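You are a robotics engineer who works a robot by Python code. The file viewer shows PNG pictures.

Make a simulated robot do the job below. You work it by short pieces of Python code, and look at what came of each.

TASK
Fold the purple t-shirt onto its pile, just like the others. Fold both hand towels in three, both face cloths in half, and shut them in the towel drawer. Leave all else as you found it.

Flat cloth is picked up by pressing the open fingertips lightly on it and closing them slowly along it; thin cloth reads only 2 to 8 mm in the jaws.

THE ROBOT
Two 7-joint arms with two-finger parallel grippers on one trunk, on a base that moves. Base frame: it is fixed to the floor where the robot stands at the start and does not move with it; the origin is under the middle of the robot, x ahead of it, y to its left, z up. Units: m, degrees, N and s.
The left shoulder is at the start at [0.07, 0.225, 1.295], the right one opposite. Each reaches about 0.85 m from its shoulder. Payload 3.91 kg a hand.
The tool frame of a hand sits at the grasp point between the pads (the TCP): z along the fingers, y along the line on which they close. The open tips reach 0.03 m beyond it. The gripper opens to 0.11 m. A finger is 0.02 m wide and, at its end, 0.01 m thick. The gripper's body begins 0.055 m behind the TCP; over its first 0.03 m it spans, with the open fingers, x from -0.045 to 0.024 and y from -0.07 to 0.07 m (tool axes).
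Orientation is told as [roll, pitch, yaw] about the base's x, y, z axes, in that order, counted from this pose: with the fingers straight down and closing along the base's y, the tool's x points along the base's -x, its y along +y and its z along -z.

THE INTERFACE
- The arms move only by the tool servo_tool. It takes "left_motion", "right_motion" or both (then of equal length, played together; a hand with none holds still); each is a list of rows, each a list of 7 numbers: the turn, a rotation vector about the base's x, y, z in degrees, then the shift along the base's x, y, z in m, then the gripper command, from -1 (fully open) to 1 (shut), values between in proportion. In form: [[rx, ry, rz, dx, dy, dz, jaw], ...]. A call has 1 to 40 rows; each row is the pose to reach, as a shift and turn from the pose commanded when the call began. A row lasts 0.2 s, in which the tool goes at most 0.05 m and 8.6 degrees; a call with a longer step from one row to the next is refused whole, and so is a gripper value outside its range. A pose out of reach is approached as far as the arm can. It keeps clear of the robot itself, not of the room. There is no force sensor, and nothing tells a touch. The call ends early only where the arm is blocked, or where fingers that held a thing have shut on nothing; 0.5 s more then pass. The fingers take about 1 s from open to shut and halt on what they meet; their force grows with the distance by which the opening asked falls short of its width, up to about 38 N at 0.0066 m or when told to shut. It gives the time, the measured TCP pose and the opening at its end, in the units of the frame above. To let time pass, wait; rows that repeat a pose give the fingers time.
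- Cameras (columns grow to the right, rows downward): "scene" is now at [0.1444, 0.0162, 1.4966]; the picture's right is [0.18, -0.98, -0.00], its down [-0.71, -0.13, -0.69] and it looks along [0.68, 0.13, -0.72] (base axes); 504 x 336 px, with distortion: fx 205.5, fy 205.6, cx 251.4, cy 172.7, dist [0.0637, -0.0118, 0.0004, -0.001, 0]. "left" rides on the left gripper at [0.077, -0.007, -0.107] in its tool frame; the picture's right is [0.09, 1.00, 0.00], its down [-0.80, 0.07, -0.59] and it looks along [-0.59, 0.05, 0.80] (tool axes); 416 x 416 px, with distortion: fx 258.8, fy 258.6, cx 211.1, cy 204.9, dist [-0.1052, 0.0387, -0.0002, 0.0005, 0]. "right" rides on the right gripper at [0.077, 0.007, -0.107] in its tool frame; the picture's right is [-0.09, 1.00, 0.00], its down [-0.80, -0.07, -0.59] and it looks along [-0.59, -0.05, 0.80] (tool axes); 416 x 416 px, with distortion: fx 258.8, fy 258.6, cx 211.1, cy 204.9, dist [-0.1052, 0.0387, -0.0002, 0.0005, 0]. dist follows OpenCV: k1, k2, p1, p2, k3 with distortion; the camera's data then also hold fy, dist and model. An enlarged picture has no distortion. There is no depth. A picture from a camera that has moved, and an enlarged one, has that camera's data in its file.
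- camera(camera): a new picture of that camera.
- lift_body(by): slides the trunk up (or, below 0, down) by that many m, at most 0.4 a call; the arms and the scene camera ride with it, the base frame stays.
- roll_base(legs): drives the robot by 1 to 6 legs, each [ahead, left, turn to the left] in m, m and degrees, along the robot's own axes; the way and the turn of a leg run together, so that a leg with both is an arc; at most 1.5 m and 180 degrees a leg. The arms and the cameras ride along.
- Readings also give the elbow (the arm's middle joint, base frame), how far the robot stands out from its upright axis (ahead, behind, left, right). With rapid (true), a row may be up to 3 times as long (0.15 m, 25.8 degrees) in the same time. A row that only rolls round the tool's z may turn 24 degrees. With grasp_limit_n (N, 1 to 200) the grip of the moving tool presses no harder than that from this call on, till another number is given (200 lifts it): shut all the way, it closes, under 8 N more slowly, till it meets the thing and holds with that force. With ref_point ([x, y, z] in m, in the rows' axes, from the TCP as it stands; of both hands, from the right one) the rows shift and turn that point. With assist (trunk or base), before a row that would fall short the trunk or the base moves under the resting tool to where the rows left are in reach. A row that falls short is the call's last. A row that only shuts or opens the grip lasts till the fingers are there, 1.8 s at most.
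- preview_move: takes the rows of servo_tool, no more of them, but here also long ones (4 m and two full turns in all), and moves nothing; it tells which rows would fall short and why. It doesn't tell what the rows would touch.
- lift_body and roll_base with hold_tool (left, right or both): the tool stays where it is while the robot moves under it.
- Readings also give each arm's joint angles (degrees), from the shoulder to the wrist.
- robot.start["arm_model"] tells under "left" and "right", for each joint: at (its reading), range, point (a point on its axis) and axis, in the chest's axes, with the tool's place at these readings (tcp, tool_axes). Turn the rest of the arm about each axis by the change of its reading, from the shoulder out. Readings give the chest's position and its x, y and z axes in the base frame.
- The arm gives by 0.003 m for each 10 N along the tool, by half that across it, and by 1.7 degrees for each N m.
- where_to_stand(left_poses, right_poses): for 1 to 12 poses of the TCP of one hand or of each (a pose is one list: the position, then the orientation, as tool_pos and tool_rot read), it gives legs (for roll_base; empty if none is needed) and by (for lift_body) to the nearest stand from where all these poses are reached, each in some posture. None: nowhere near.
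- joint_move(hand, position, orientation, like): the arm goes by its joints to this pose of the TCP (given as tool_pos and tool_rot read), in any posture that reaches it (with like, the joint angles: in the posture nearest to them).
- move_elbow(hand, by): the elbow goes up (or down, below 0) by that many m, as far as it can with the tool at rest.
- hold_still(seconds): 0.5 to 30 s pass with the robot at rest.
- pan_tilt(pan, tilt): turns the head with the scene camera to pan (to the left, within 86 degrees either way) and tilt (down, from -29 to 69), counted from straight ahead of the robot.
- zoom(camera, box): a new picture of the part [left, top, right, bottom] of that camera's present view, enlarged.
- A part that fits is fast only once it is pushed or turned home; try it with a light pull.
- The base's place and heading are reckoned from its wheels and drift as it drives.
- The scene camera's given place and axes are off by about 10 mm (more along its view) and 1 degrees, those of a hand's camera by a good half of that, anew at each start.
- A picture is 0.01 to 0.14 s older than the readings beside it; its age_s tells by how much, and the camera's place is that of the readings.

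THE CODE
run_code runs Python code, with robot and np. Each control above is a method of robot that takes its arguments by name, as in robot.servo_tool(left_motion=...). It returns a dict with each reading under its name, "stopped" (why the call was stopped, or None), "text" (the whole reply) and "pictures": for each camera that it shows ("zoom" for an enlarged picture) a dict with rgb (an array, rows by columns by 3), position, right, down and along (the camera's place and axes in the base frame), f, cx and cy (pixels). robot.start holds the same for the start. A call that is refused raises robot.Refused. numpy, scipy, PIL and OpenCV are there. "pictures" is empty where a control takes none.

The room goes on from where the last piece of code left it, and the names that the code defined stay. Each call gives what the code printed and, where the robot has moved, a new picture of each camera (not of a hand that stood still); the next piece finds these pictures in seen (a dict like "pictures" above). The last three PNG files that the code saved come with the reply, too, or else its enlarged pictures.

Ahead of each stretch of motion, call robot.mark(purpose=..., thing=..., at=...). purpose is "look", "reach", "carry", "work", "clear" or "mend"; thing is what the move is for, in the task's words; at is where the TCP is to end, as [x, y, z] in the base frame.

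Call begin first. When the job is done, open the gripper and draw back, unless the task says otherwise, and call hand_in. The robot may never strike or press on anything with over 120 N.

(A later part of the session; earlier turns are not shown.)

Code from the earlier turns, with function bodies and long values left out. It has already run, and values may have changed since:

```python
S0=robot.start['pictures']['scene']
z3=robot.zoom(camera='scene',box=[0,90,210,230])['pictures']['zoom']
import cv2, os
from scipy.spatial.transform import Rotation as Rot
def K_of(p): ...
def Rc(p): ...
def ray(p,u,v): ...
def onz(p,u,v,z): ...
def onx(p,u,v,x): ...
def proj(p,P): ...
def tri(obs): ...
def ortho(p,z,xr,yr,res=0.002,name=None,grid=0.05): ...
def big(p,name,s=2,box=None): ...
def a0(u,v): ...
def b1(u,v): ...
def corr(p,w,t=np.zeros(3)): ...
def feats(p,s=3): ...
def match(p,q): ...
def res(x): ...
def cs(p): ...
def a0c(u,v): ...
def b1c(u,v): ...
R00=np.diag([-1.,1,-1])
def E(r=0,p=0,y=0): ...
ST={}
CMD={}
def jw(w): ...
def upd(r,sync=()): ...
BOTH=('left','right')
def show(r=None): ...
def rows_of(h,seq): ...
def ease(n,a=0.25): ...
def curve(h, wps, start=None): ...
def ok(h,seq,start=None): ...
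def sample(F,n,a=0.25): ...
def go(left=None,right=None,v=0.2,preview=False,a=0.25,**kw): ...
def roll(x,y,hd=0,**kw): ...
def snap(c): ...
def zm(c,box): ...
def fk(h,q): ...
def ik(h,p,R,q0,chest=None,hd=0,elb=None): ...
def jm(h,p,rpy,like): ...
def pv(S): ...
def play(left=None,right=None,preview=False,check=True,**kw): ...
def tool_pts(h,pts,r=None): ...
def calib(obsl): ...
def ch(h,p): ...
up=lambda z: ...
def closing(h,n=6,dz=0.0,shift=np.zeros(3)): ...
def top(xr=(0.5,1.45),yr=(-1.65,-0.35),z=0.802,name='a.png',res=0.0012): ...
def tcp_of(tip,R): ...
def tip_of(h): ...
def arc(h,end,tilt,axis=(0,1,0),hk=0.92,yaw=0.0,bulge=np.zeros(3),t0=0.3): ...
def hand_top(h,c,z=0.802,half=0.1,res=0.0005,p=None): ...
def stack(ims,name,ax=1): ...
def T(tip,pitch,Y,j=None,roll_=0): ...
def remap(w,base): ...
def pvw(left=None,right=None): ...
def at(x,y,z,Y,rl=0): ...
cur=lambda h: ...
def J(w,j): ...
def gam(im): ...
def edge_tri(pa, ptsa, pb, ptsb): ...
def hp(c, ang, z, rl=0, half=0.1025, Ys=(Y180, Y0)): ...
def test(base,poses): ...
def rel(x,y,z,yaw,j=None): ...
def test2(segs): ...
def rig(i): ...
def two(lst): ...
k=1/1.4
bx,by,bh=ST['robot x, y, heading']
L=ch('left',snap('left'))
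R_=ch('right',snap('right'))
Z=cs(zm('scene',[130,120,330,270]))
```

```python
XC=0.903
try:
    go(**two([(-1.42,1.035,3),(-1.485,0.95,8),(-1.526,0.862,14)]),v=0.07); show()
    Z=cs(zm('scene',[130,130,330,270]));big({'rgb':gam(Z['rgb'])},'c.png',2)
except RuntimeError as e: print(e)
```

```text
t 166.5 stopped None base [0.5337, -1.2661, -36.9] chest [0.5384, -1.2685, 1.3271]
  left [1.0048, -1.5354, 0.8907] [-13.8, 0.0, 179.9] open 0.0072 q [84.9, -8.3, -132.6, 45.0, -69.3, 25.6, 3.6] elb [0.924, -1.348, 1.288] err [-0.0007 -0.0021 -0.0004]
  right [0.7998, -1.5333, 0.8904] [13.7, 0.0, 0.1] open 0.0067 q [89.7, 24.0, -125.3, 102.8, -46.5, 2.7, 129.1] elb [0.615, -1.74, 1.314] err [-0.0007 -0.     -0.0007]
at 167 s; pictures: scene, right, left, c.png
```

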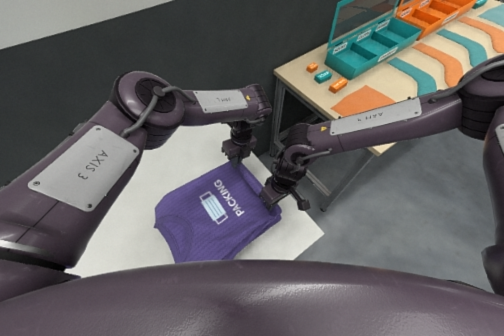

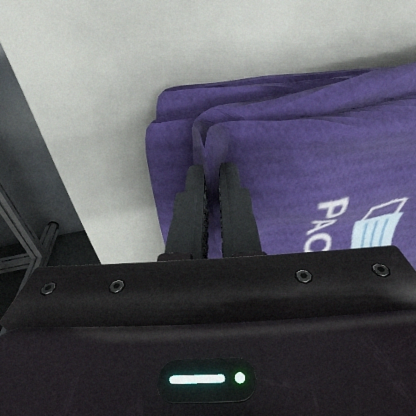

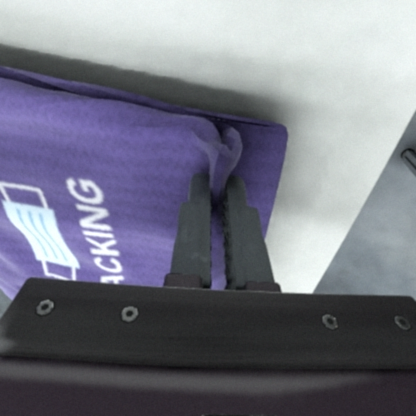

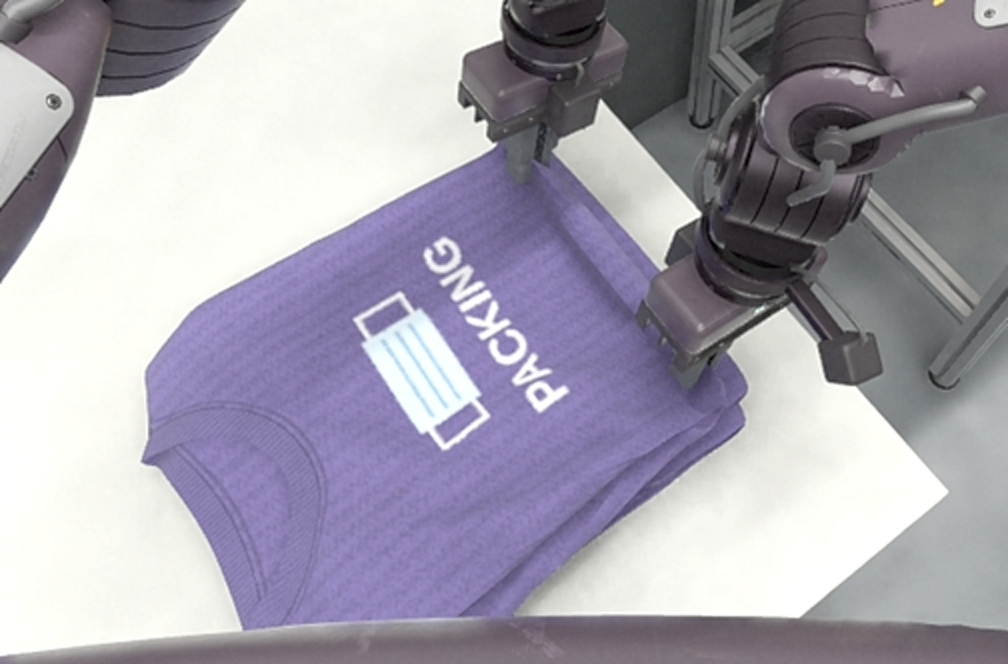

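```python
L=ch('left',snap('left'));R_=ch('right',snap('right'))
stack([gam(ortho(p,z,(0.72,1.12),(-1.62,-1.12),0.0008,None,0.05)) for p,z in((Z,0.85),(Z,0.834))],'a.png')
stack([gam(ortho(p,0.84,(0.72,1.12),(-1.62,-1.12),0.0008,None,0.05)) for p in(L,R_)],'b.png')
```

```text
at 167 s; pictures: a.png, b.png
```

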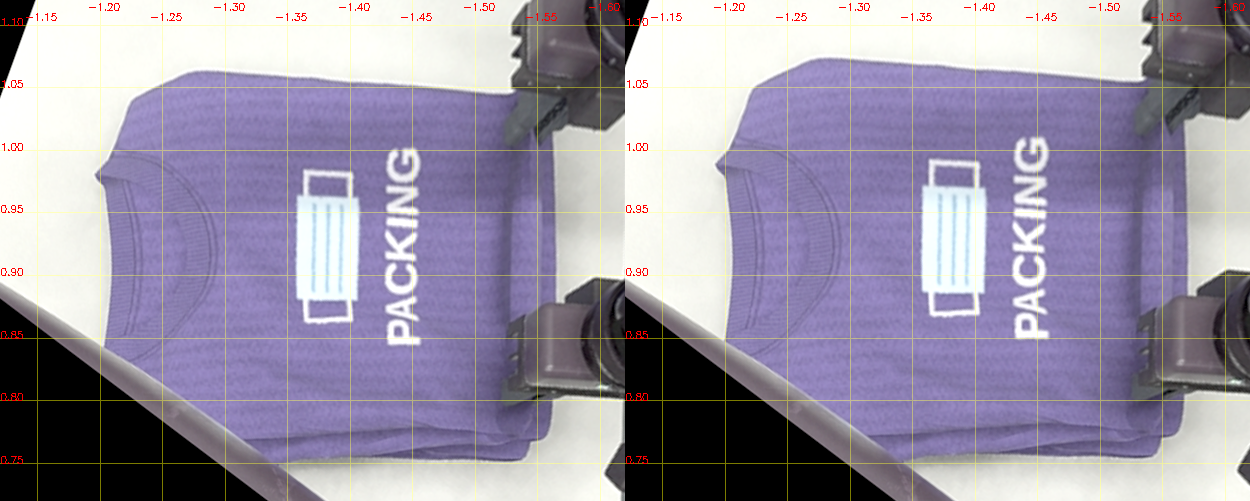

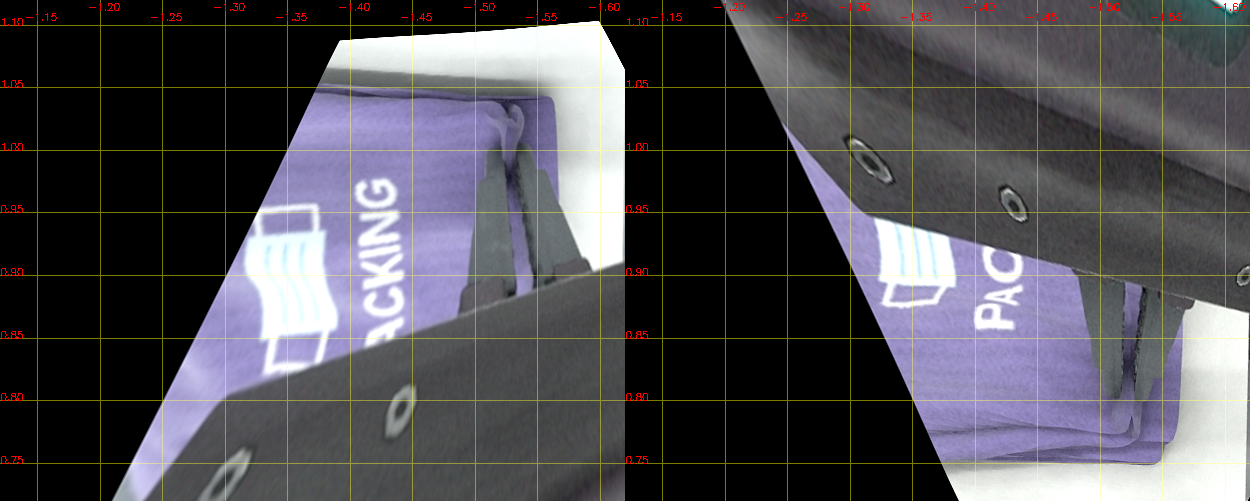

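```python
try:
    go(**two([(-1.539,0.859,12)]),v=0.03); 
    robot.mark(purpose='clear',thing='folded purple t-shirt',at=[1.005,-1.55,0.96])
    w=two([(-1.547,0.863,6),(-1.56,0.885,2),(-1.555,0.93,0)])
    for h in BOTH: w[h][0]=J(w[h][0],jw(0.05))
    go(**w,v=0.06); show()
    Z=cs(zm('scene',[130,130,330,270]));big({'rgb':gam(Z['rgb'])},'c.png',2)
except RuntimeError as e: print(e)
```

```text
t 170.5 stopped None base [0.5337, -1.266, -36.9] chest [0.5389, -1.2683, 1.3271]
  left [1.0054, -1.5564, 0.9591] [-0.1, -0.1, -179.9] open 0.05 q [94.6, 7.5, -120.1, 68.5, -63.7, 14.6, 10.3] elb [0.978, -1.289, 1.341] err [-0.0001 -0.0014 -0.0009]
  right [0.8003, -1.555, 0.9595] [-0.1, 0.0, 0.0] open 0.0503 q [99.4, 21.9, -121.0, 111.3, -61.3, -1.7, 139.8] elb [0.623, -1.732, 1.364] err [-0.0002  0.     -0.0005]
at 170 s; pictures: scene, right, left, c.png
```

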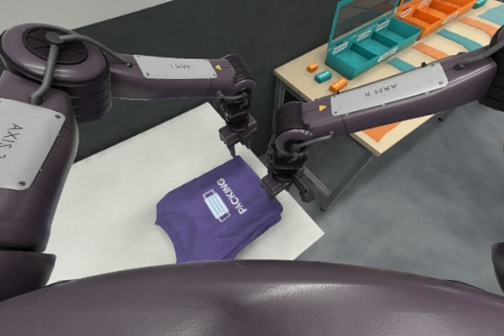

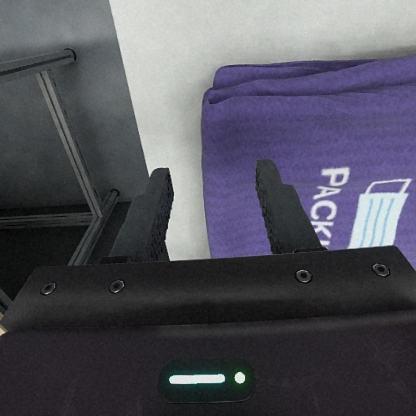

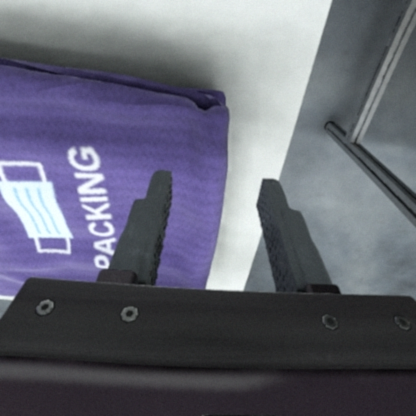

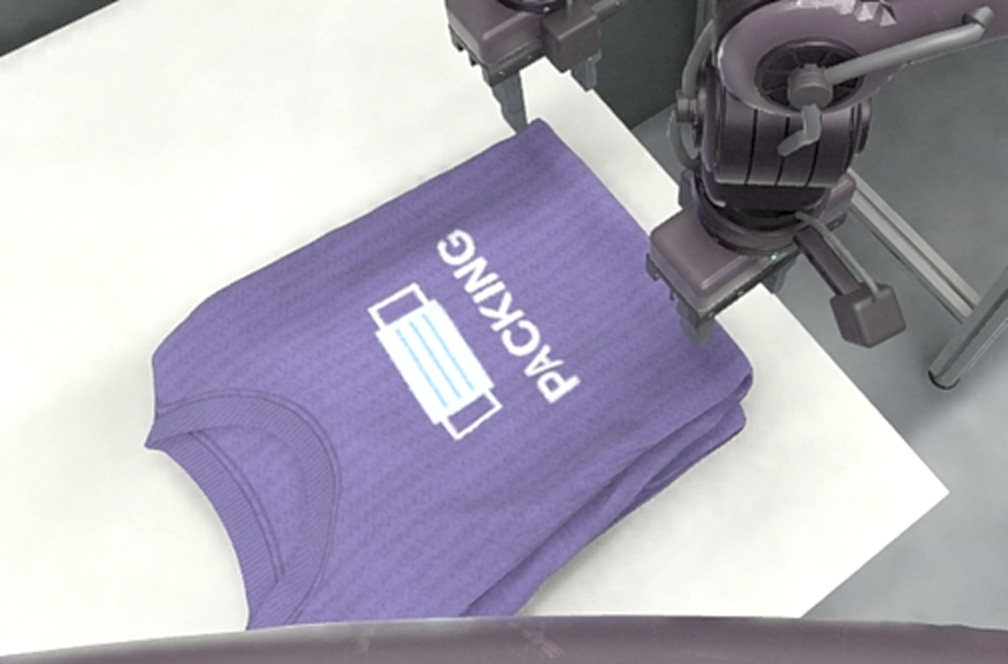

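```python
robot.mark(purpose='reach',thing='grey hand towel',at=[0.72,-0.48,0.95])
try:
    go(left=[rel(0.42,0.22,0.93,-120,jw(0.05)),rel(0.32,0.27,0.91,-90)],right=[rel(0.38,-0.12,0.93,60,jw(0.05)),rel(0.32,-0.27,0.91,90)],v=0.2); show()
    roll(0.42,-0.85,0); upd(robot.pan_tilt(pan=0,tilt=42)); show()
    S10=cs(snap('scene'))
    Zp=cs(zm('scene',[340,150,504,300])); big({'rgb':gam(Zp['rgb'])},'a.png',2)
    big({'rgb':gam(zm('scene',[0,60,170,210])['rgb'])},'b.png',2)
except RuntimeError as e: print(e)
```

```text
t 174.1 stopped None base [0.5338, -1.266, -36.9] chest [0.5372, -1.2666, 1.327]
  left [0.9511, -1.2434, 0.9396] [0.0, 0.0, -126.9] open 0.05 q [93.2, 68.5, -122.3, 126.9, -65.1, -16.3, 54.5] elb [0.99, -0.984, 1.323] err [-0.0006 -0.0012 -0.0004]
  right [0.6268, -1.674, 0.9392] [0.2, -0.2, 53.2] open 0.0503 q [95.6, 69.1, -125.1, 126.8, -64.0, -15.6, 53.3] elb [0.388, -1.779, 1.328] err [-0.0007  0.     -0.0008]
t 178.5 stopped None base [0.4235, -0.8456, -0.7] chest [0.426, -0.8425, 1.327]
  left [0.7473, -0.5799, 0.9395] [0.0, 0.0, -90.8] open 0.05 q [93.1, 68.5, -122.3, 126.8, -65.1, -16.2, 54.5] elb [0.625, -0.348, 1.323] err [ 0.0006 -0.0006 -0.0001]
  right [0.7386, -1.1188, 0.9393] [0.2, -0.2, 89.3] open 0.0503 q [95.6, 69.1, -125.1, 126.8, -64.0, -15.6, 53.3] elb [0.608, -1.345, 1.328] err [ 0.0005 -0.0005 -0.0004]
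at 179 s; pictures: scene, right, left, a.png, b.png
```

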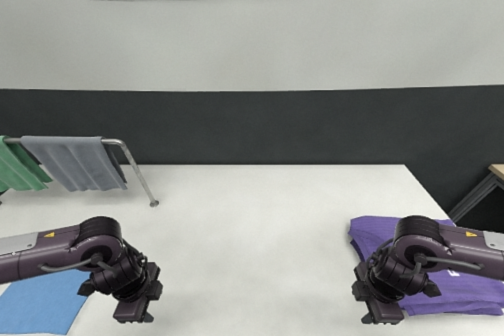

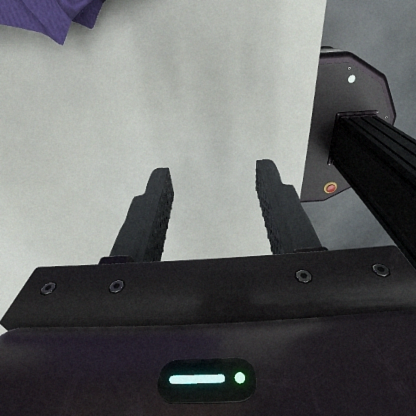

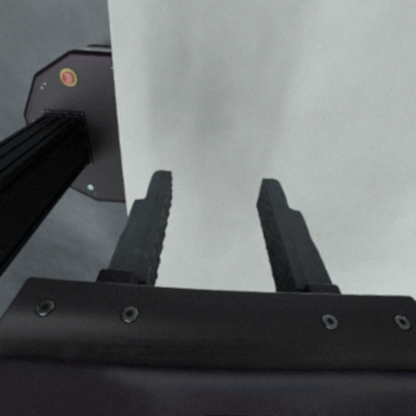

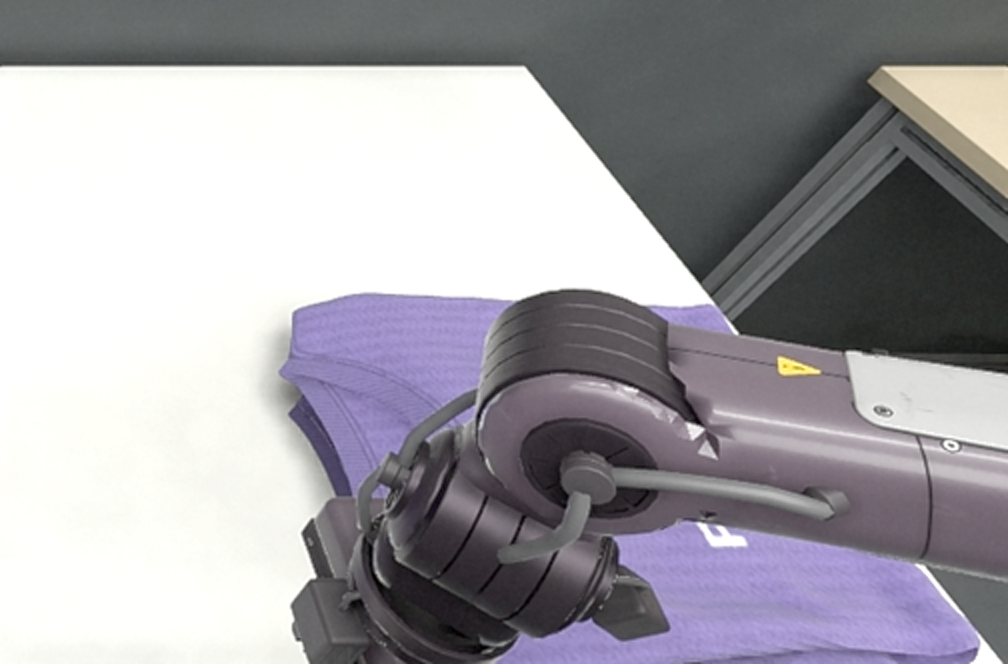

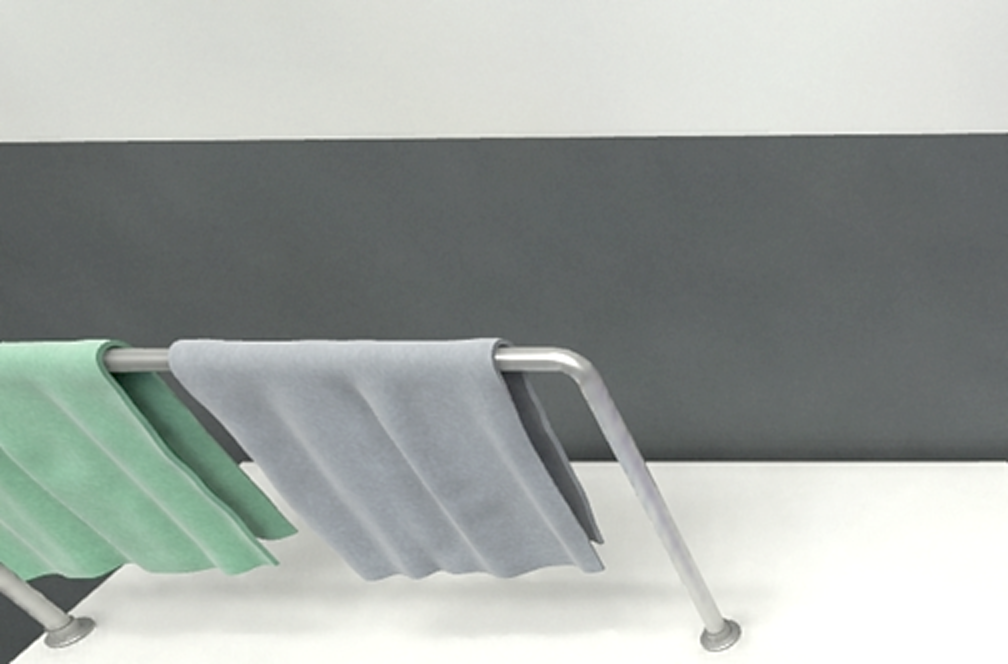

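```python
TA=cs(zm('scene',[60,128,165,213])); TB=cs(zm('scene',[0,128,90,208]))
big({'rgb':gam(TA['rgb'])},'a.png',2); big({'rgb':gam(TB['rgb'])},'b.png',2); big({'rgb':gam(z3['rgb'])},'c.png',2)
```

```text
at 179 s; pictures: a.png, b.png, c.png
```

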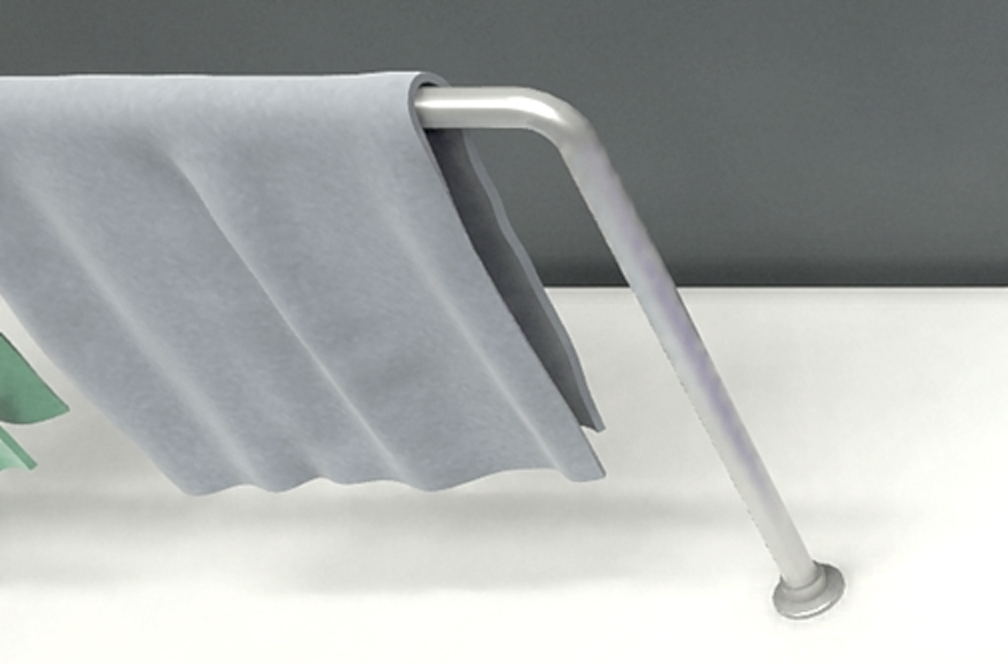

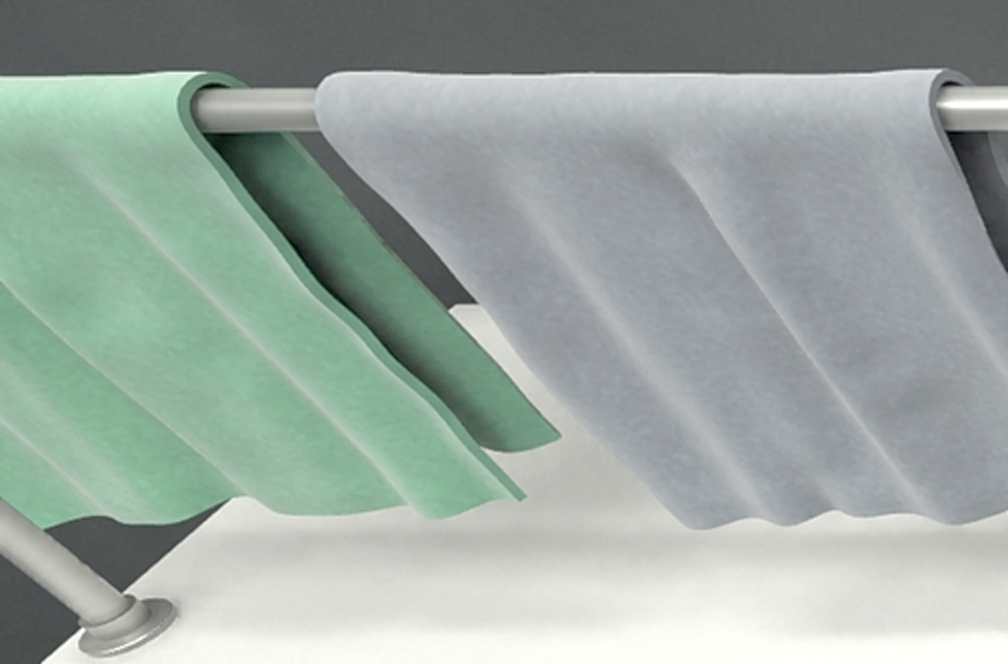

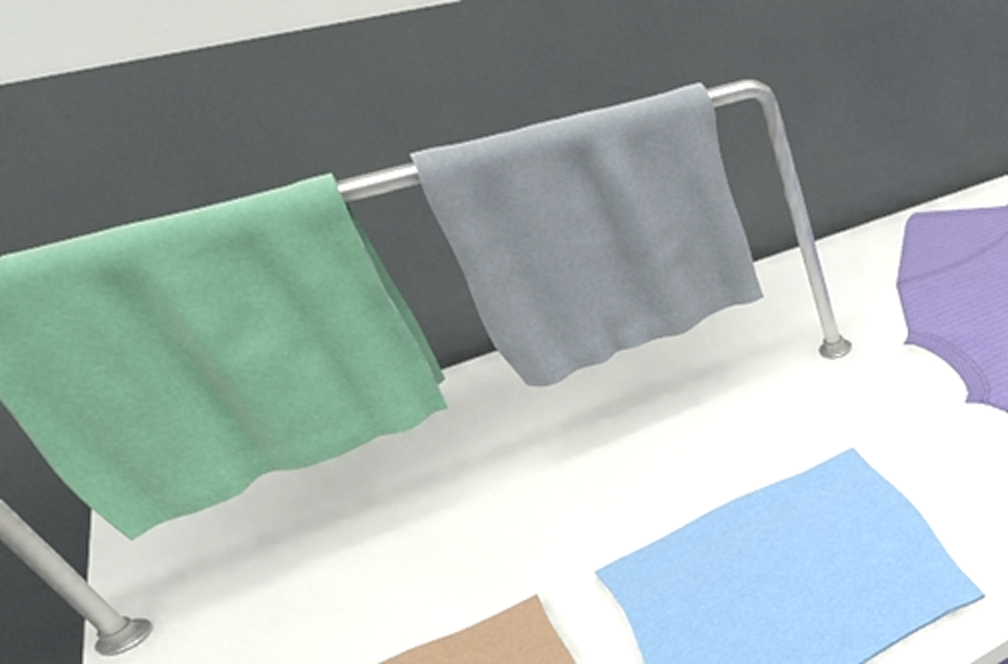

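```python
z3c=cs(z3)
fA=onz(TA,405,295,0.803);fB=onz(TB,64,315,0.803); f0R=onz(z3c,417.5,175,0.803);f0L=onz(z3c,62,318,0.803)
print(fA,f0R,fB,f0L)
def shifted(p,d): q=dict(p);q['position']=np.array(p['position'])+d;return q
d=(fA-f0R+fB-f0L)/2; z3s=shifted(z3c,d);S0s=shifted(cs(S0),d)
print('grey front R',tri([(TA,302,238),(z3s,381.5,148)]))
print('grey front L',tri([(TA,95,247),(z3s,266,192.5)]))
print('grey top R',tri([(TA,212,36),(z3s,350,41.5)]))
print('grey top L',tri([(TB,167,36),(z3s,206,77)]))
print('green front R',tri([(TB,262,249),(z3s,223,203.5)]))
print('green back R',tri([(TB,280,218),(z3s,221.5,190)]))
print('green top R',tri([(TB,105,36),(z3s,166,87)]))
print('green front L',onx(z3s,66,269,1.165),'grey back R',onx(TA,301,214,1.20),onx(TA,301,214,1.19))
print('rail',onx(TA,235,53,fA[0]),onx(TA,235,44,fA[0]),onx(TA,235,63.5,fA[0]))
```

```text
[ 1.1868 -0.399   0.803 ] [ 1.165  -0.3749  0.803 ] [1.2041 0.2826 0.803 ] [1.1705 0.3075 0.803 ]
grey front R (array([ 1.1721, -0.3321,  0.9191]), [0.001564764222195724, 0.001564764222195742])
grey front L (array([ 1.1849, -0.0932,  0.9024]), [0.005186933983416277, 0.005186933983416064])
grey top R (array([ 1.1937, -0.3406,  1.155 ]), [0.0013344040373794192, 0.0013344040373796157])
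grey top L (array([ 1.1954, -0.0916,  1.1562]), [0.0005586352698654678, 0.0005586352698650886])
green front R (array([ 1.188 , -0.0183,  0.9162]), [3.13809244519989e-05, 3.138092445216562e-05])
green back R (array([ 1.217 , -0.0255,  0.9296]), [0.0007221654590273062, 0.0007221654590270628])
green top R (array([ 1.2025, -0.0328,  1.1533]), [0.00030221871043491135, 0.0003022187104349704])
green front L [1.165  0.2204 0.9142] grey back R [ 1.2    -0.3224  0.9253] [ 1.19   -0.3307  0.9351]
rail [ 1.1868 -0.3579  1.1399] [ 1.1868 -0.3623  1.1492] [ 1.1868 -0.3527  1.1288]
at 179 s; pictures: none, as the robot has not moved
```

```python
roll(0.50,-0.21,-1.5); show()
TC=cs(zm('scene',[150,110,370,240])); big({'rgb':gam(TC['rgb'])},'a.png',2); S11=cs(snap('scene'))
ortho(S11,0.802,(0.7,1.5),(-0.9,0.45),0.0012,'b.png');
```

```text
t 182.5 stopped None base [0.5019, -0.2027, -1.1] chest [0.5076, -0.2053, 1.327]
  left [0.8294, 0.057, 0.9398] [0.0, 0.1, -90.9] open 0.05 q [93.1, 68.5, -122.3, 126.8, -65.1, -16.2, 54.5] elb [0.708, 0.29, 1.323] err [0. 0. 0.]
  right [0.8198, -0.4819, 0.9391] [0.2, -0.2, 89.2] open 0.0503 q [95.6, 69.1, -125.1, 126.8, -64.0, -15.6, 53.3] elb [0.688, -0.707, 1.328] err [0. 0. 0.]
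at 183 s; pictures: scene, right, left, a.png, b.png
```

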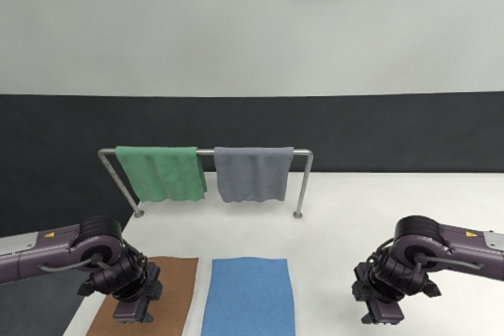

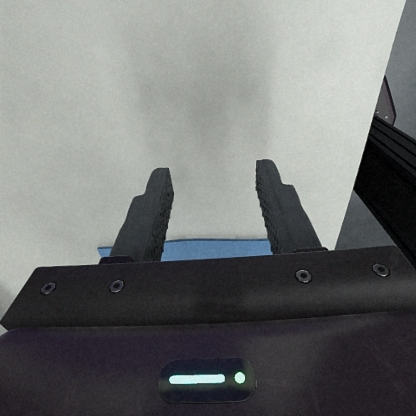

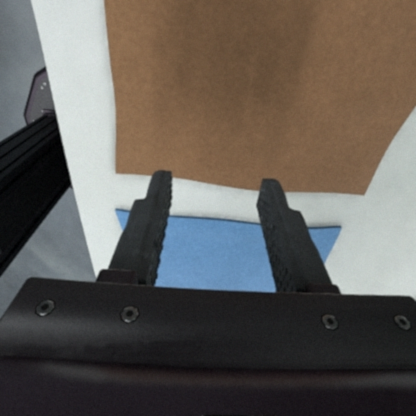

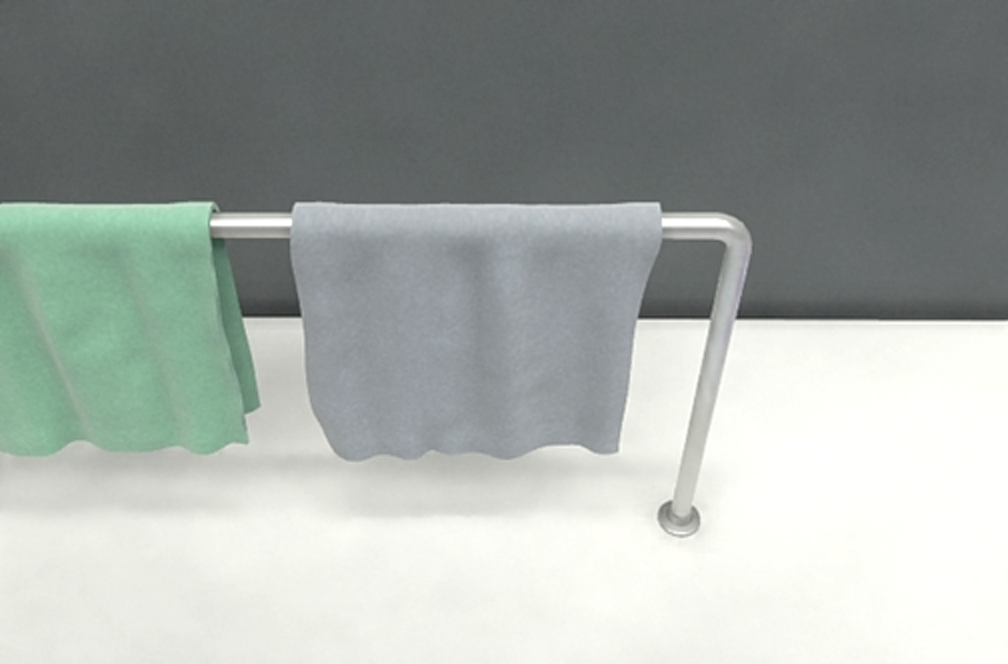

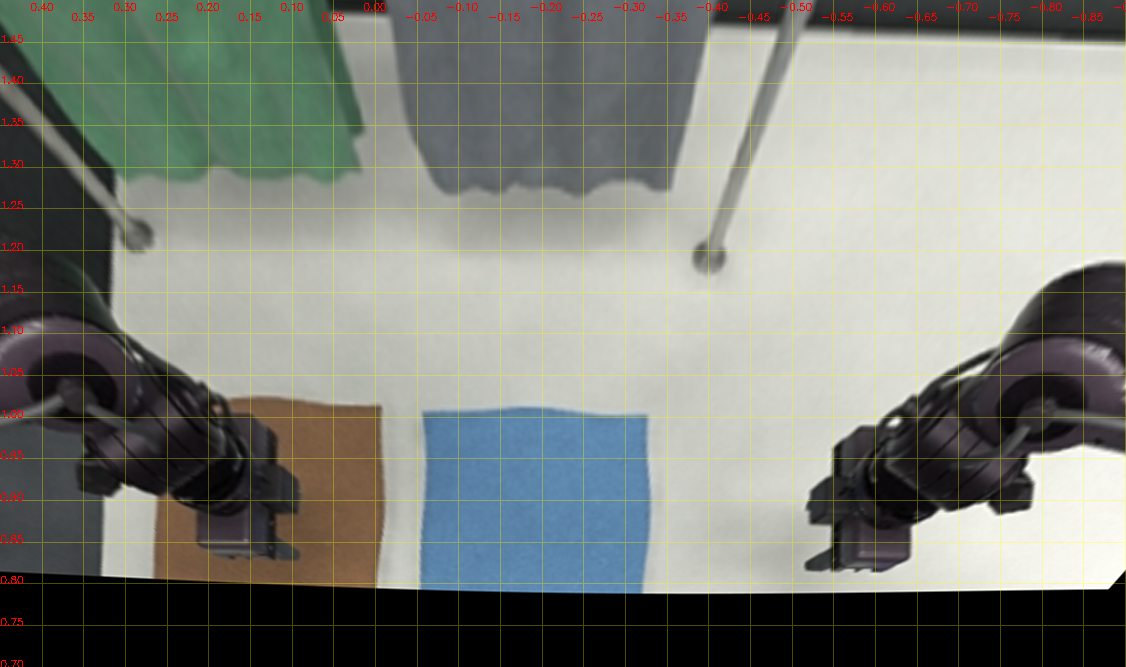

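```python
pR=onz(TC,339.5,259.5,0.803);print('post',pR); d=pR-fA
TAs=shifted(TA,d);TBs=shifted(TB,d)
print('front R',tri([(TAs,302,238),(TC,309.5,226)]))
print('front L',tri([(TAs,95,247),(TC,175,230)]),tri([(TAs,85,240),(TC,167,224)]))
print('top R',tri([(TAs,212,36),(TC,330,101)]),'top L',tri([(TBs,167,36),(TC,147,101)]))
print('green FR',tri([(TBs,262,249),(TC,124,221)]),'green BR',tri([(TBs,280,218),(TC,130,203)]))
for v,u in((200,155),(210,160),(220,165)): print(onx(TC,u,v,1.185))
for v,u in((200,312),(210,310),(220,309.5)): print(onx(TC,u,v,1.175))
YAW=-2.0
def side(h,pd=15,yw=45):
    s=1 if h=='right' else -1
    return E(0,0,YAW+s*yw)*E(0,-90+pd,0)*E(0,0,s*179.99)
for h in BOTH: print(side(h).as_matrix()@R00)
def dirz(R): return R.apply([0,0,-1.])
cL=np.array([1.185,-0.092,0.94]);cR=np.array([1.175,-0.332,0.94])
go(left=[([0.98,0.05,0.96],E(0,-40,0)*E(0,0,-140),None),(cL-0.08*dirz(side('left')),side('left'),None),(cL,None,None)],right=[([0.97,-0.47,0.96],E(0,-40,0)*E(0,0,140),None),(cR-0.08*dirz(side('right')),side('right'),None),(cR,None,None)],preview=True)
```

```text
post [ 1.1869 -0.4014  0.803 ]
front R (array([ 1.1735, -0.3335,  0.9162]), [0.00039932988000449785, 0.0003993298800044585])
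front L (array([ 1.1763, -0.1068,  0.9073]), [0.0018102887448192629, 0.0018102887448192258]) (array([ 1.1852, -0.0927,  0.9108]), [0.00303851808904907, 0.003038518089048932])
top R (array([ 1.1952, -0.3424,  1.154 ]), [0.0012036907341884235, 0.001203690734188701]) top L (array([ 1.1997, -0.0904,  1.1563]), [0.0017653909233692, 0.0017653909233692918])
green FR (array([ 1.1904, -0.0197,  0.9165]), [0.001940868166184764, 0.0019408681661845497]) green BR (array([ 1.2182, -0.0283,  0.9316]), [0.0016071456661933812, 0.0016071456661934846])
[ 1.185  -0.0806  0.9755]
[ 1.185  -0.0858  0.9514]
[ 1.185  -0.0913  0.9261]
[ 1.175  -0.3319  0.9789]
[ 1.175  -0.3309  0.9552]
[ 1.175  -0.3324  0.9305]
[[ 0.1766 -0.7313  0.6588]
 [-0.1892 -0.682  -0.7064]
 [ 0.9659  0.0002 -0.2588]]
[[ 0.1894  0.682   0.7064]
 [ 0.1764 -0.7314  0.6588]
 [ 0.9659 -0.0002 -0.2588]]
every row is in reach
at 183 s; pictures: scene
```

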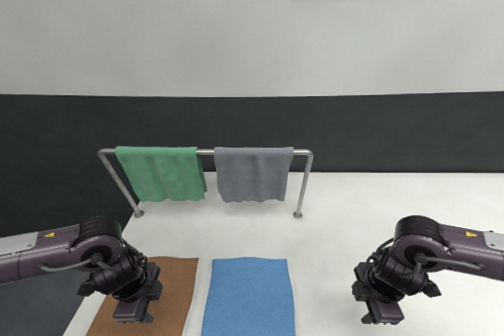

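```python
SL=side('left');SR=side('right')
robot.mark(purpose='reach',thing='grey hand towel, front corners',at=[1.175,-0.332,0.94])
go(left=[([0.98,0.04,0.97],E(0,-40,0)*E(0,0,-140),jw(0.04)),(cL-0.085*dirz(SL),SL,None)],right=[([0.97,-0.46,0.97],E(0,-40,0)*E(0,0,140),jw(0.04)),(cR-0.085*dirz(SR),SR,None)],v=0.16); show()
L1=ch('left',zm('left',[100,40,340,280]));R1=ch('right',zm('right',[90,40,330,280]))
stack([gam(cv2.resize(L1['rgb'],None,fx=1.5,fy=1.5))[::-1,::-1],gam(cv2.resize(R1['rgb'],None,fx=1.5,fy=1.5))[::-1,::-1]],'b.png')
```

```text
t 187.7 stopped None base [0.5019, -0.2026, -1.1] chest [0.5094, -0.2042, 1.3277]
  left [1.1291, -0.0308, 0.9619] [0.7, 74.8, 133.9] open 0.0401 q [70.9, 49.4, -122.8, 77.7, 32.4, 13.7, -97.1] elb [0.774, 0.233, 1.25] err [ 0.0001  0.0012 -0.0001]
  right [1.1151, -0.387, 0.9618] [-0.7, 75.0, -137.7] open 0.0393 q [70.5, 49.9, -122.6, 81.2, 32.6, 9.5, -98.7] elb [0.757, -0.652, 1.249] err [ 0.0001  0.001  -0.0002]
at 188 s; pictures: scene, right, left, b.png
```

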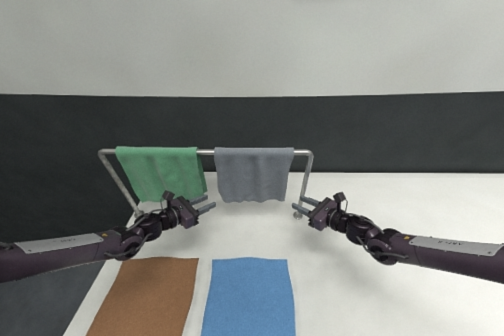

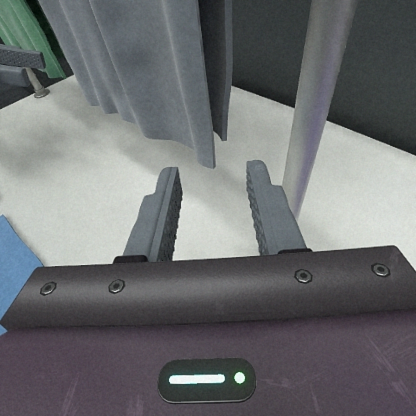

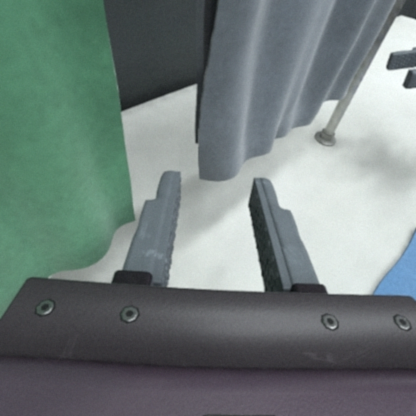

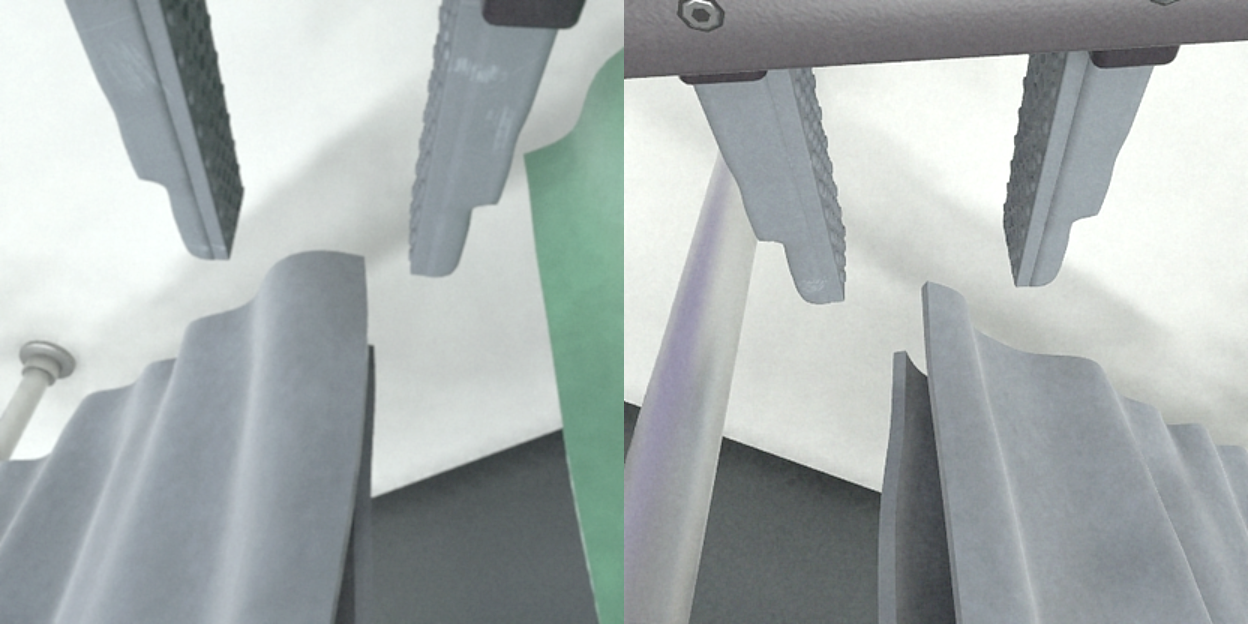

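```python
k=1/1.5
for z in (0.91,0.916,0.922): print(z,'LF',onz(L1,259*k,367*k,z),'RF',onz(R1,321*k,340*k,z))
for z in (0.925,0.932,0.94): print(z,'LB',onz(L1,250*k,277*k,z),'RB',onz(R1,347*k,271*k,z))
print('RF',tri([(R1,321*k,340*k),(TC,309.5,226),(TAs,302,238)]),'RB',tri([(R1,347*k,271*k),(TAs,301,214)]))
print('LF',tri([(L1,259*k,367*k),(TC,166,223)]))
print('post',tri([(L1,(623-48)*k,(623-358)*k),(TC,339.5,259.5)]))
print('green FR',tri([(L1,(623-526)*k,(623-154)*k),(TC,124,221)]))
def hview(h,p,z,c,name=None):
    return gam(ortho(p,z,(c[0]-0.07,c[0]+0.07),(c[1]-0.08,c[1]+0.08),0.0003,None,0.01))
stack([hview('left',ch('left',snap('left')),0.914,(1.18,-0.08)),hview('right',ch('right',snap('right')),0.914,(1.17,-0.33))],'a.png')
```

```text
0.91 LF [ 1.1896 -0.0825  0.91  ] RF [ 1.1774 -0.3267  0.91  ]
0.916 LF [ 1.1857 -0.0782  0.916 ] RF [ 1.173  -0.3313  0.916 ]
0.922 LF [ 1.1818 -0.074   0.922 ] RF [ 1.1686 -0.3359  0.922 ]
0.925 LB [ 1.2125 -0.0991  0.925 ] RB [ 1.1983 -0.3222  0.925 ]
0.932 LB [ 1.2063 -0.0927  0.932 ] RB [ 1.1915 -0.3284  0.932 ]
0.94 LB [ 1.1993 -0.0854  0.94  ] RB [ 1.1838 -0.3354  0.94  ]
RF (array([ 1.1724, -0.3333,  0.9173]), [0.000997275601760826, 0.0005736889327357375, 0.001018375174574366]) RB (array([ 1.1509, -0.3656,  0.9739]), [0.0003727503901543626, 0.00037275039015454515])
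LF (array([ 1.1965, -0.0891,  0.9024]), [0.0016979415223633207, 0.00169794152236369])
post (array([ 1.1855, -0.401 ,  0.8037]), [0.0006619739597138165, 0.0006619739597143072])
green FR (array([ 1.1907, -0.0188,  0.915 ]), [0.00284016837374625, 0.002840168373746388])
at 188 s; pictures: a.png
```

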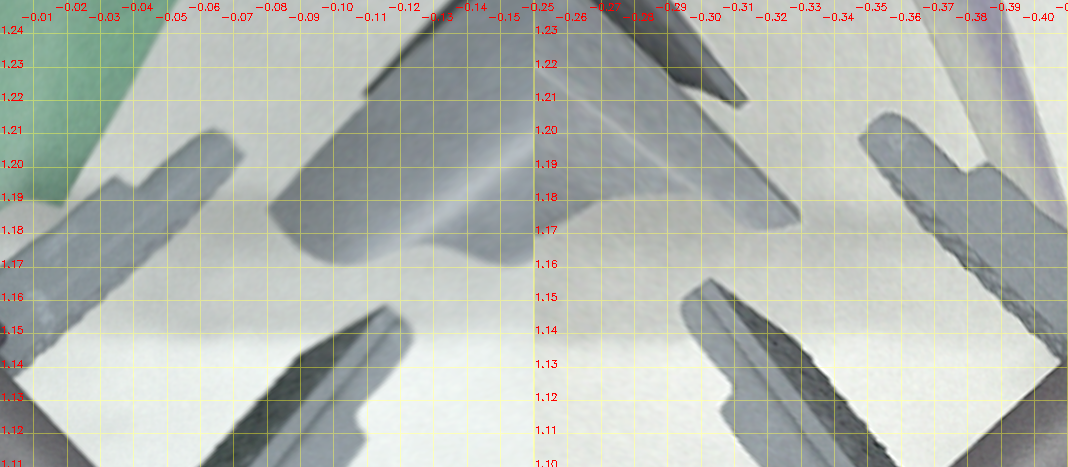

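```python
def sidepose(h,edge,along,lat,w,R,dz=0):
    d=dirz(R);dh=np.array([d[0],d[1],0]);dh/=np.linalg.norm(dh); n=np.array([dh[1],-dh[0],0])*(1 if h=='right' else -1)
    Q=np.array(edge)+along*dh+lat*n+up(dz)
    return (Q-0.03*d-n*w/2,R,jw(w))
eL=[1.186,-0.079,0.924];eR=[1.173,-0.332,0.925]
try:
    go(left=[sidepose('left',eL,-0.015,0.008,0.045,SL,0.005),sidepose('left',eL,0.008,0.005,0.045,SL),sidepose('left',eL,0.018,-0.005,0.045,SL)],
       right=[sidepose('right',eR,-0.015,0.007,0.04,SR,0.005),sidepose('right',eR,0.008,0.004,0.04,SR),sidepose('right',eR,0.022,-0.004,0.04,SR)],v=0.04); show()
    stack([gam(cv2.resize(zm('left',[130,80,310,260])['rgb'],None,fx=1.5,fy=1.5)),gam(cv2.resize(zm('right',[120,80,300,260])['rgb'],None,fx=1.5,fy=1.5))],'b.png')
except RuntimeError as e: print(e)
```

```text
t 191.8 stopped None base [0.5019, -0.2026, -1.1] chest [0.51, -0.2041, 1.3277]
  left [1.1581, -0.0895, 0.9319] [-0.1, 74.6, 132.9] open 0.0461 q [65.5, 37.3, -118.8, 66.3, 31.4, 11.7, -95.7] elb [0.803, 0.184, 1.216] err [-0.0003  0.0002  0.0001]
  right [1.1519, -0.3194, 0.9331] [-0.9, 75.0, -137.9] open 0.0393 q [65.1, 36.2, -117.9, 68.7, 31.1, 6.6, -96.7] elb [0.792, -0.597, 1.213] err [ 0.0004 -0.0002  0.0003]
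at 192 s; pictures: scene, right, left, b.png
```

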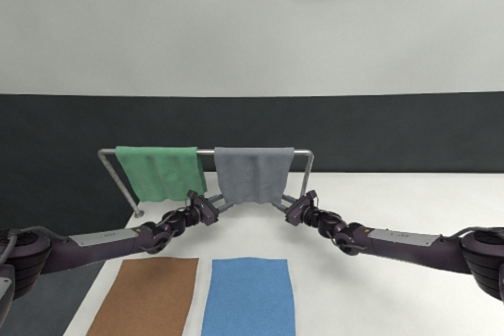

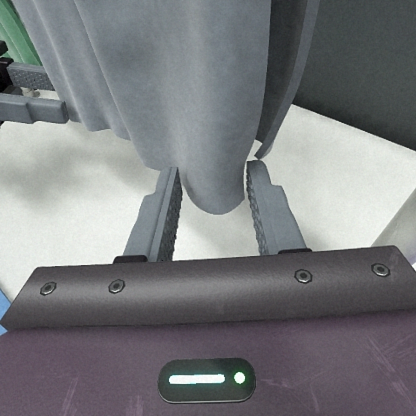

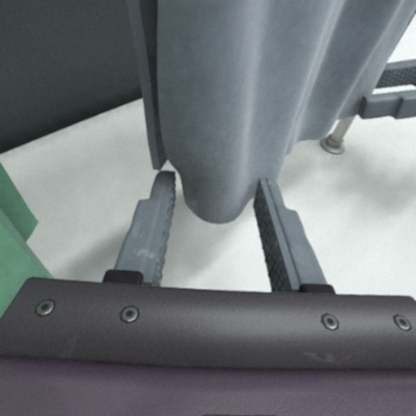

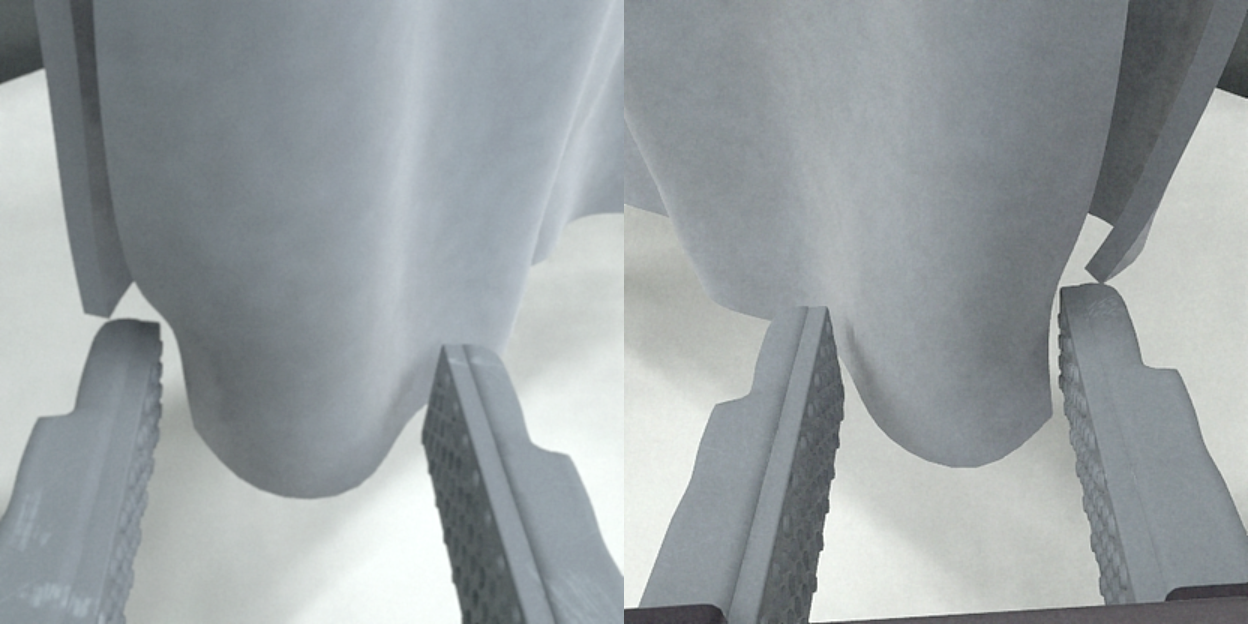

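```python
def nout(h,R):
    d=dirz(R);dh=np.array([d[0],d[1],0]);dh/=np.linalg.norm(dh); return np.array([dh[1],-dh[0],0])*(1 if h=='right' else -1)
robot.mark(purpose='work',thing='grey hand towel, grip front corners',at=list(CMD['right'][0]))
play(left=closing('left',5,0,nout('left',SL)*0.017-0.003*dirz(SL)),right=closing('right',5,0,nout('right',SR)*0.015-0.003*dirz(SR))); show()
stack([gam(cv2.resize(zm('left',[130,80,310,260])['rgb'],None,fx=1.5,fy=1.5)),gam(cv2.resize(zm('right',[120,80,300,260])['rgb'],None,fx=1.5,fy=1.5))],'b.png')
```

```text
t 193.7 stopped None base [0.5019, -0.2026, -1.1] chest [0.5099, -0.2041, 1.3277]
  left [1.1683, -0.0783, 0.9329] [0.3, 75.1, 133.2] open 0.0052 q [64.9, 36.9, -117.9, 62.9, 31.7, 14.5, -94.4] elb [0.803, 0.182, 1.213] err [-0.0006 -0.0023  0.0004]
  right [1.1594, -0.3292, 0.934] [-0.4, 75.0, -137.1] open 0.0054 q [65.0, 36.1, -117.5, 66.5, 30.9, 8.9, -95.9] elb [0.792, -0.597, 1.213] err [-0.0002  0.003   0.0005]
at 194 s; pictures: scene, right, left, b.png
```

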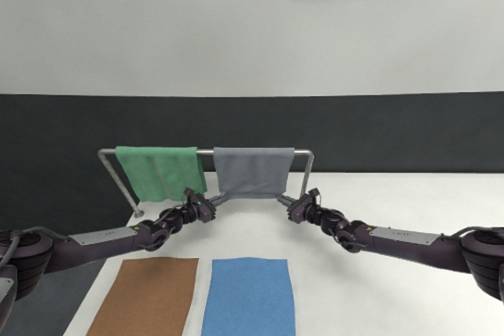

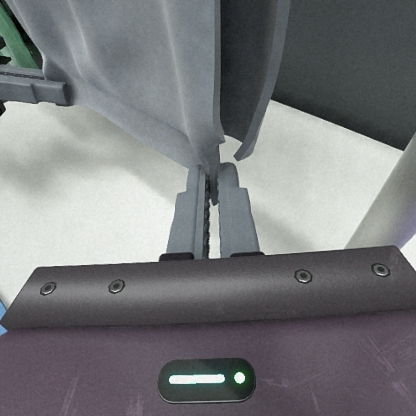

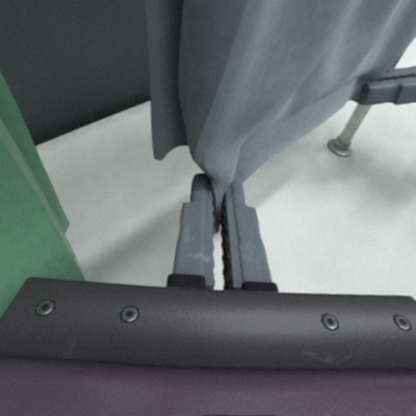

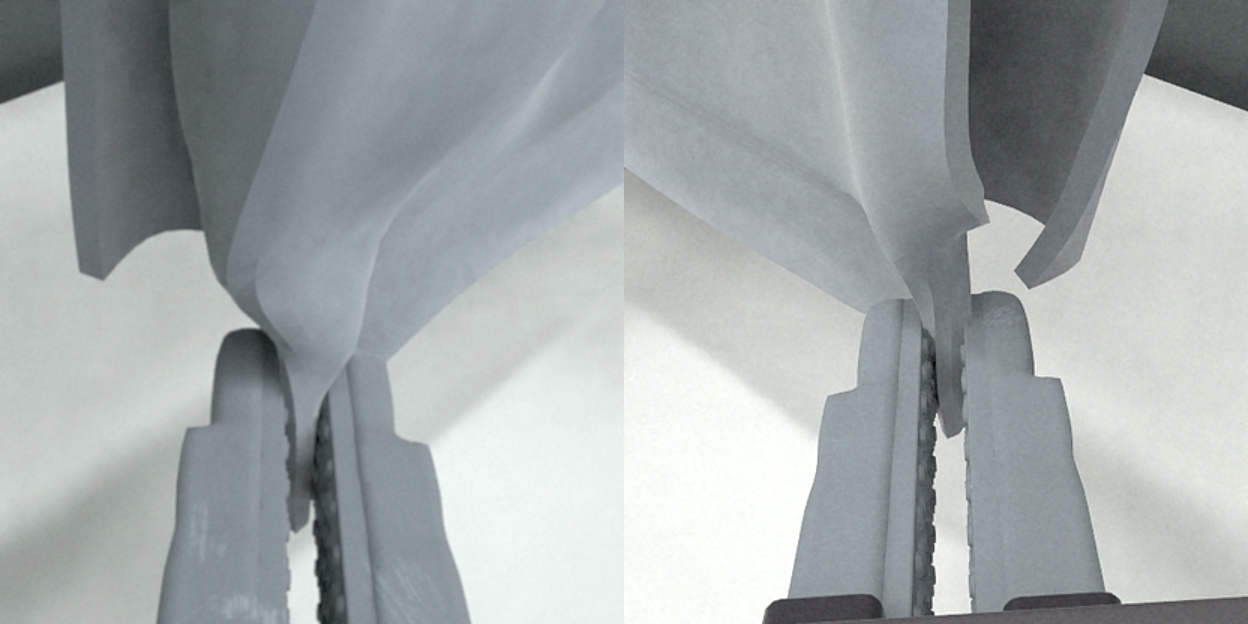

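```python
def tw(c,z,rot,half=0.103,j=None,extra=0):
    # towel hem pose: centre c, tip height z, hands turned by rot about the hem
    D=E(0,0,YAW);out={}
    for h,s,S_ in(('left',1,SL),('right',-1,SR)):
        R=Rot.from_rotvec(np.radians(-s*extra)*-D.apply([1,0,0]))*Rot.from_rotvec(np.radians(rot)*D.apply([0,1,0]))*S_
        out[h]=(tcp_of(np.array([c[0],c[1],z])+D.apply([0,s*half,0]),R),R,j)
    return out
def both(lst): return {h:[w[h] for w in lst] for h in BOTH}
print(tip_of('left'),tip_of('right'))
robot.mark(purpose='carry',thing='grey hand towel, off the rail to the free table',at=[0.70,-0.70,0.835])
try:
    go(**both([tw((1.15,-0.203),0.932,5),tw((1.04,-0.199),0.99,25),tw((0.975,-0.197),1.09,40),tw((0.95,-0.196),1.19,50)]),v=0.14); show()
    upd(robot.lift_body(by=0.11),BOTH); show()
except RuntimeError as e: print(e)
```

```text
[ 1.1886 -0.0972  0.9248] [ 1.1808 -0.3124  0.9258]
t 197.4 stopped None base [0.5019, -0.2026, -1.1] chest [0.5079, -0.204, 1.3272]
  left [0.947, -0.0717, 1.2112] [38.1, 28.8, 165.8] open 0.0047 q [116.5, 75.9, -104.6, 126.6, -48.0, 24.1, -48.7] elb [0.666, 0.305, 1.364] err [-0.0001  0.0006  0.0005]
  right [0.9391, -0.3185, 1.2113] [-38.4, 28.7, -169.8] open 0.0043 q [118.7, 71.6, -107.3, 129.3, -44.0, 18.9, -41.2] elb [0.667, -0.711, 1.376] err [0.0006 0.0007 0.0006]
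t 199.3 stopped None base [0.5019, -0.2026, -1.1] chest [0.5085, -0.204, 1.4377]
  left [0.9478, -0.0723, 1.3205] [38.1, 28.8, 165.8] open 0.0047 q [116.6, 75.8, -105.0, 126.6, -47.8, 23.9, -48.8] elb [0.667, 0.304, 1.475] err [0. 0. 0.]
  right [0.9388, -0.319, 1.3207] [-38.4, 28.7, -169.8] open 0.0043 q [119.1, 71.9, -107.9, 129.5, -43.8, 18.8, -41.3] elb [0.666, -0.711, 1.487] err [0. 0. 0.]
at 199 s; pictures: scene, right, left
```

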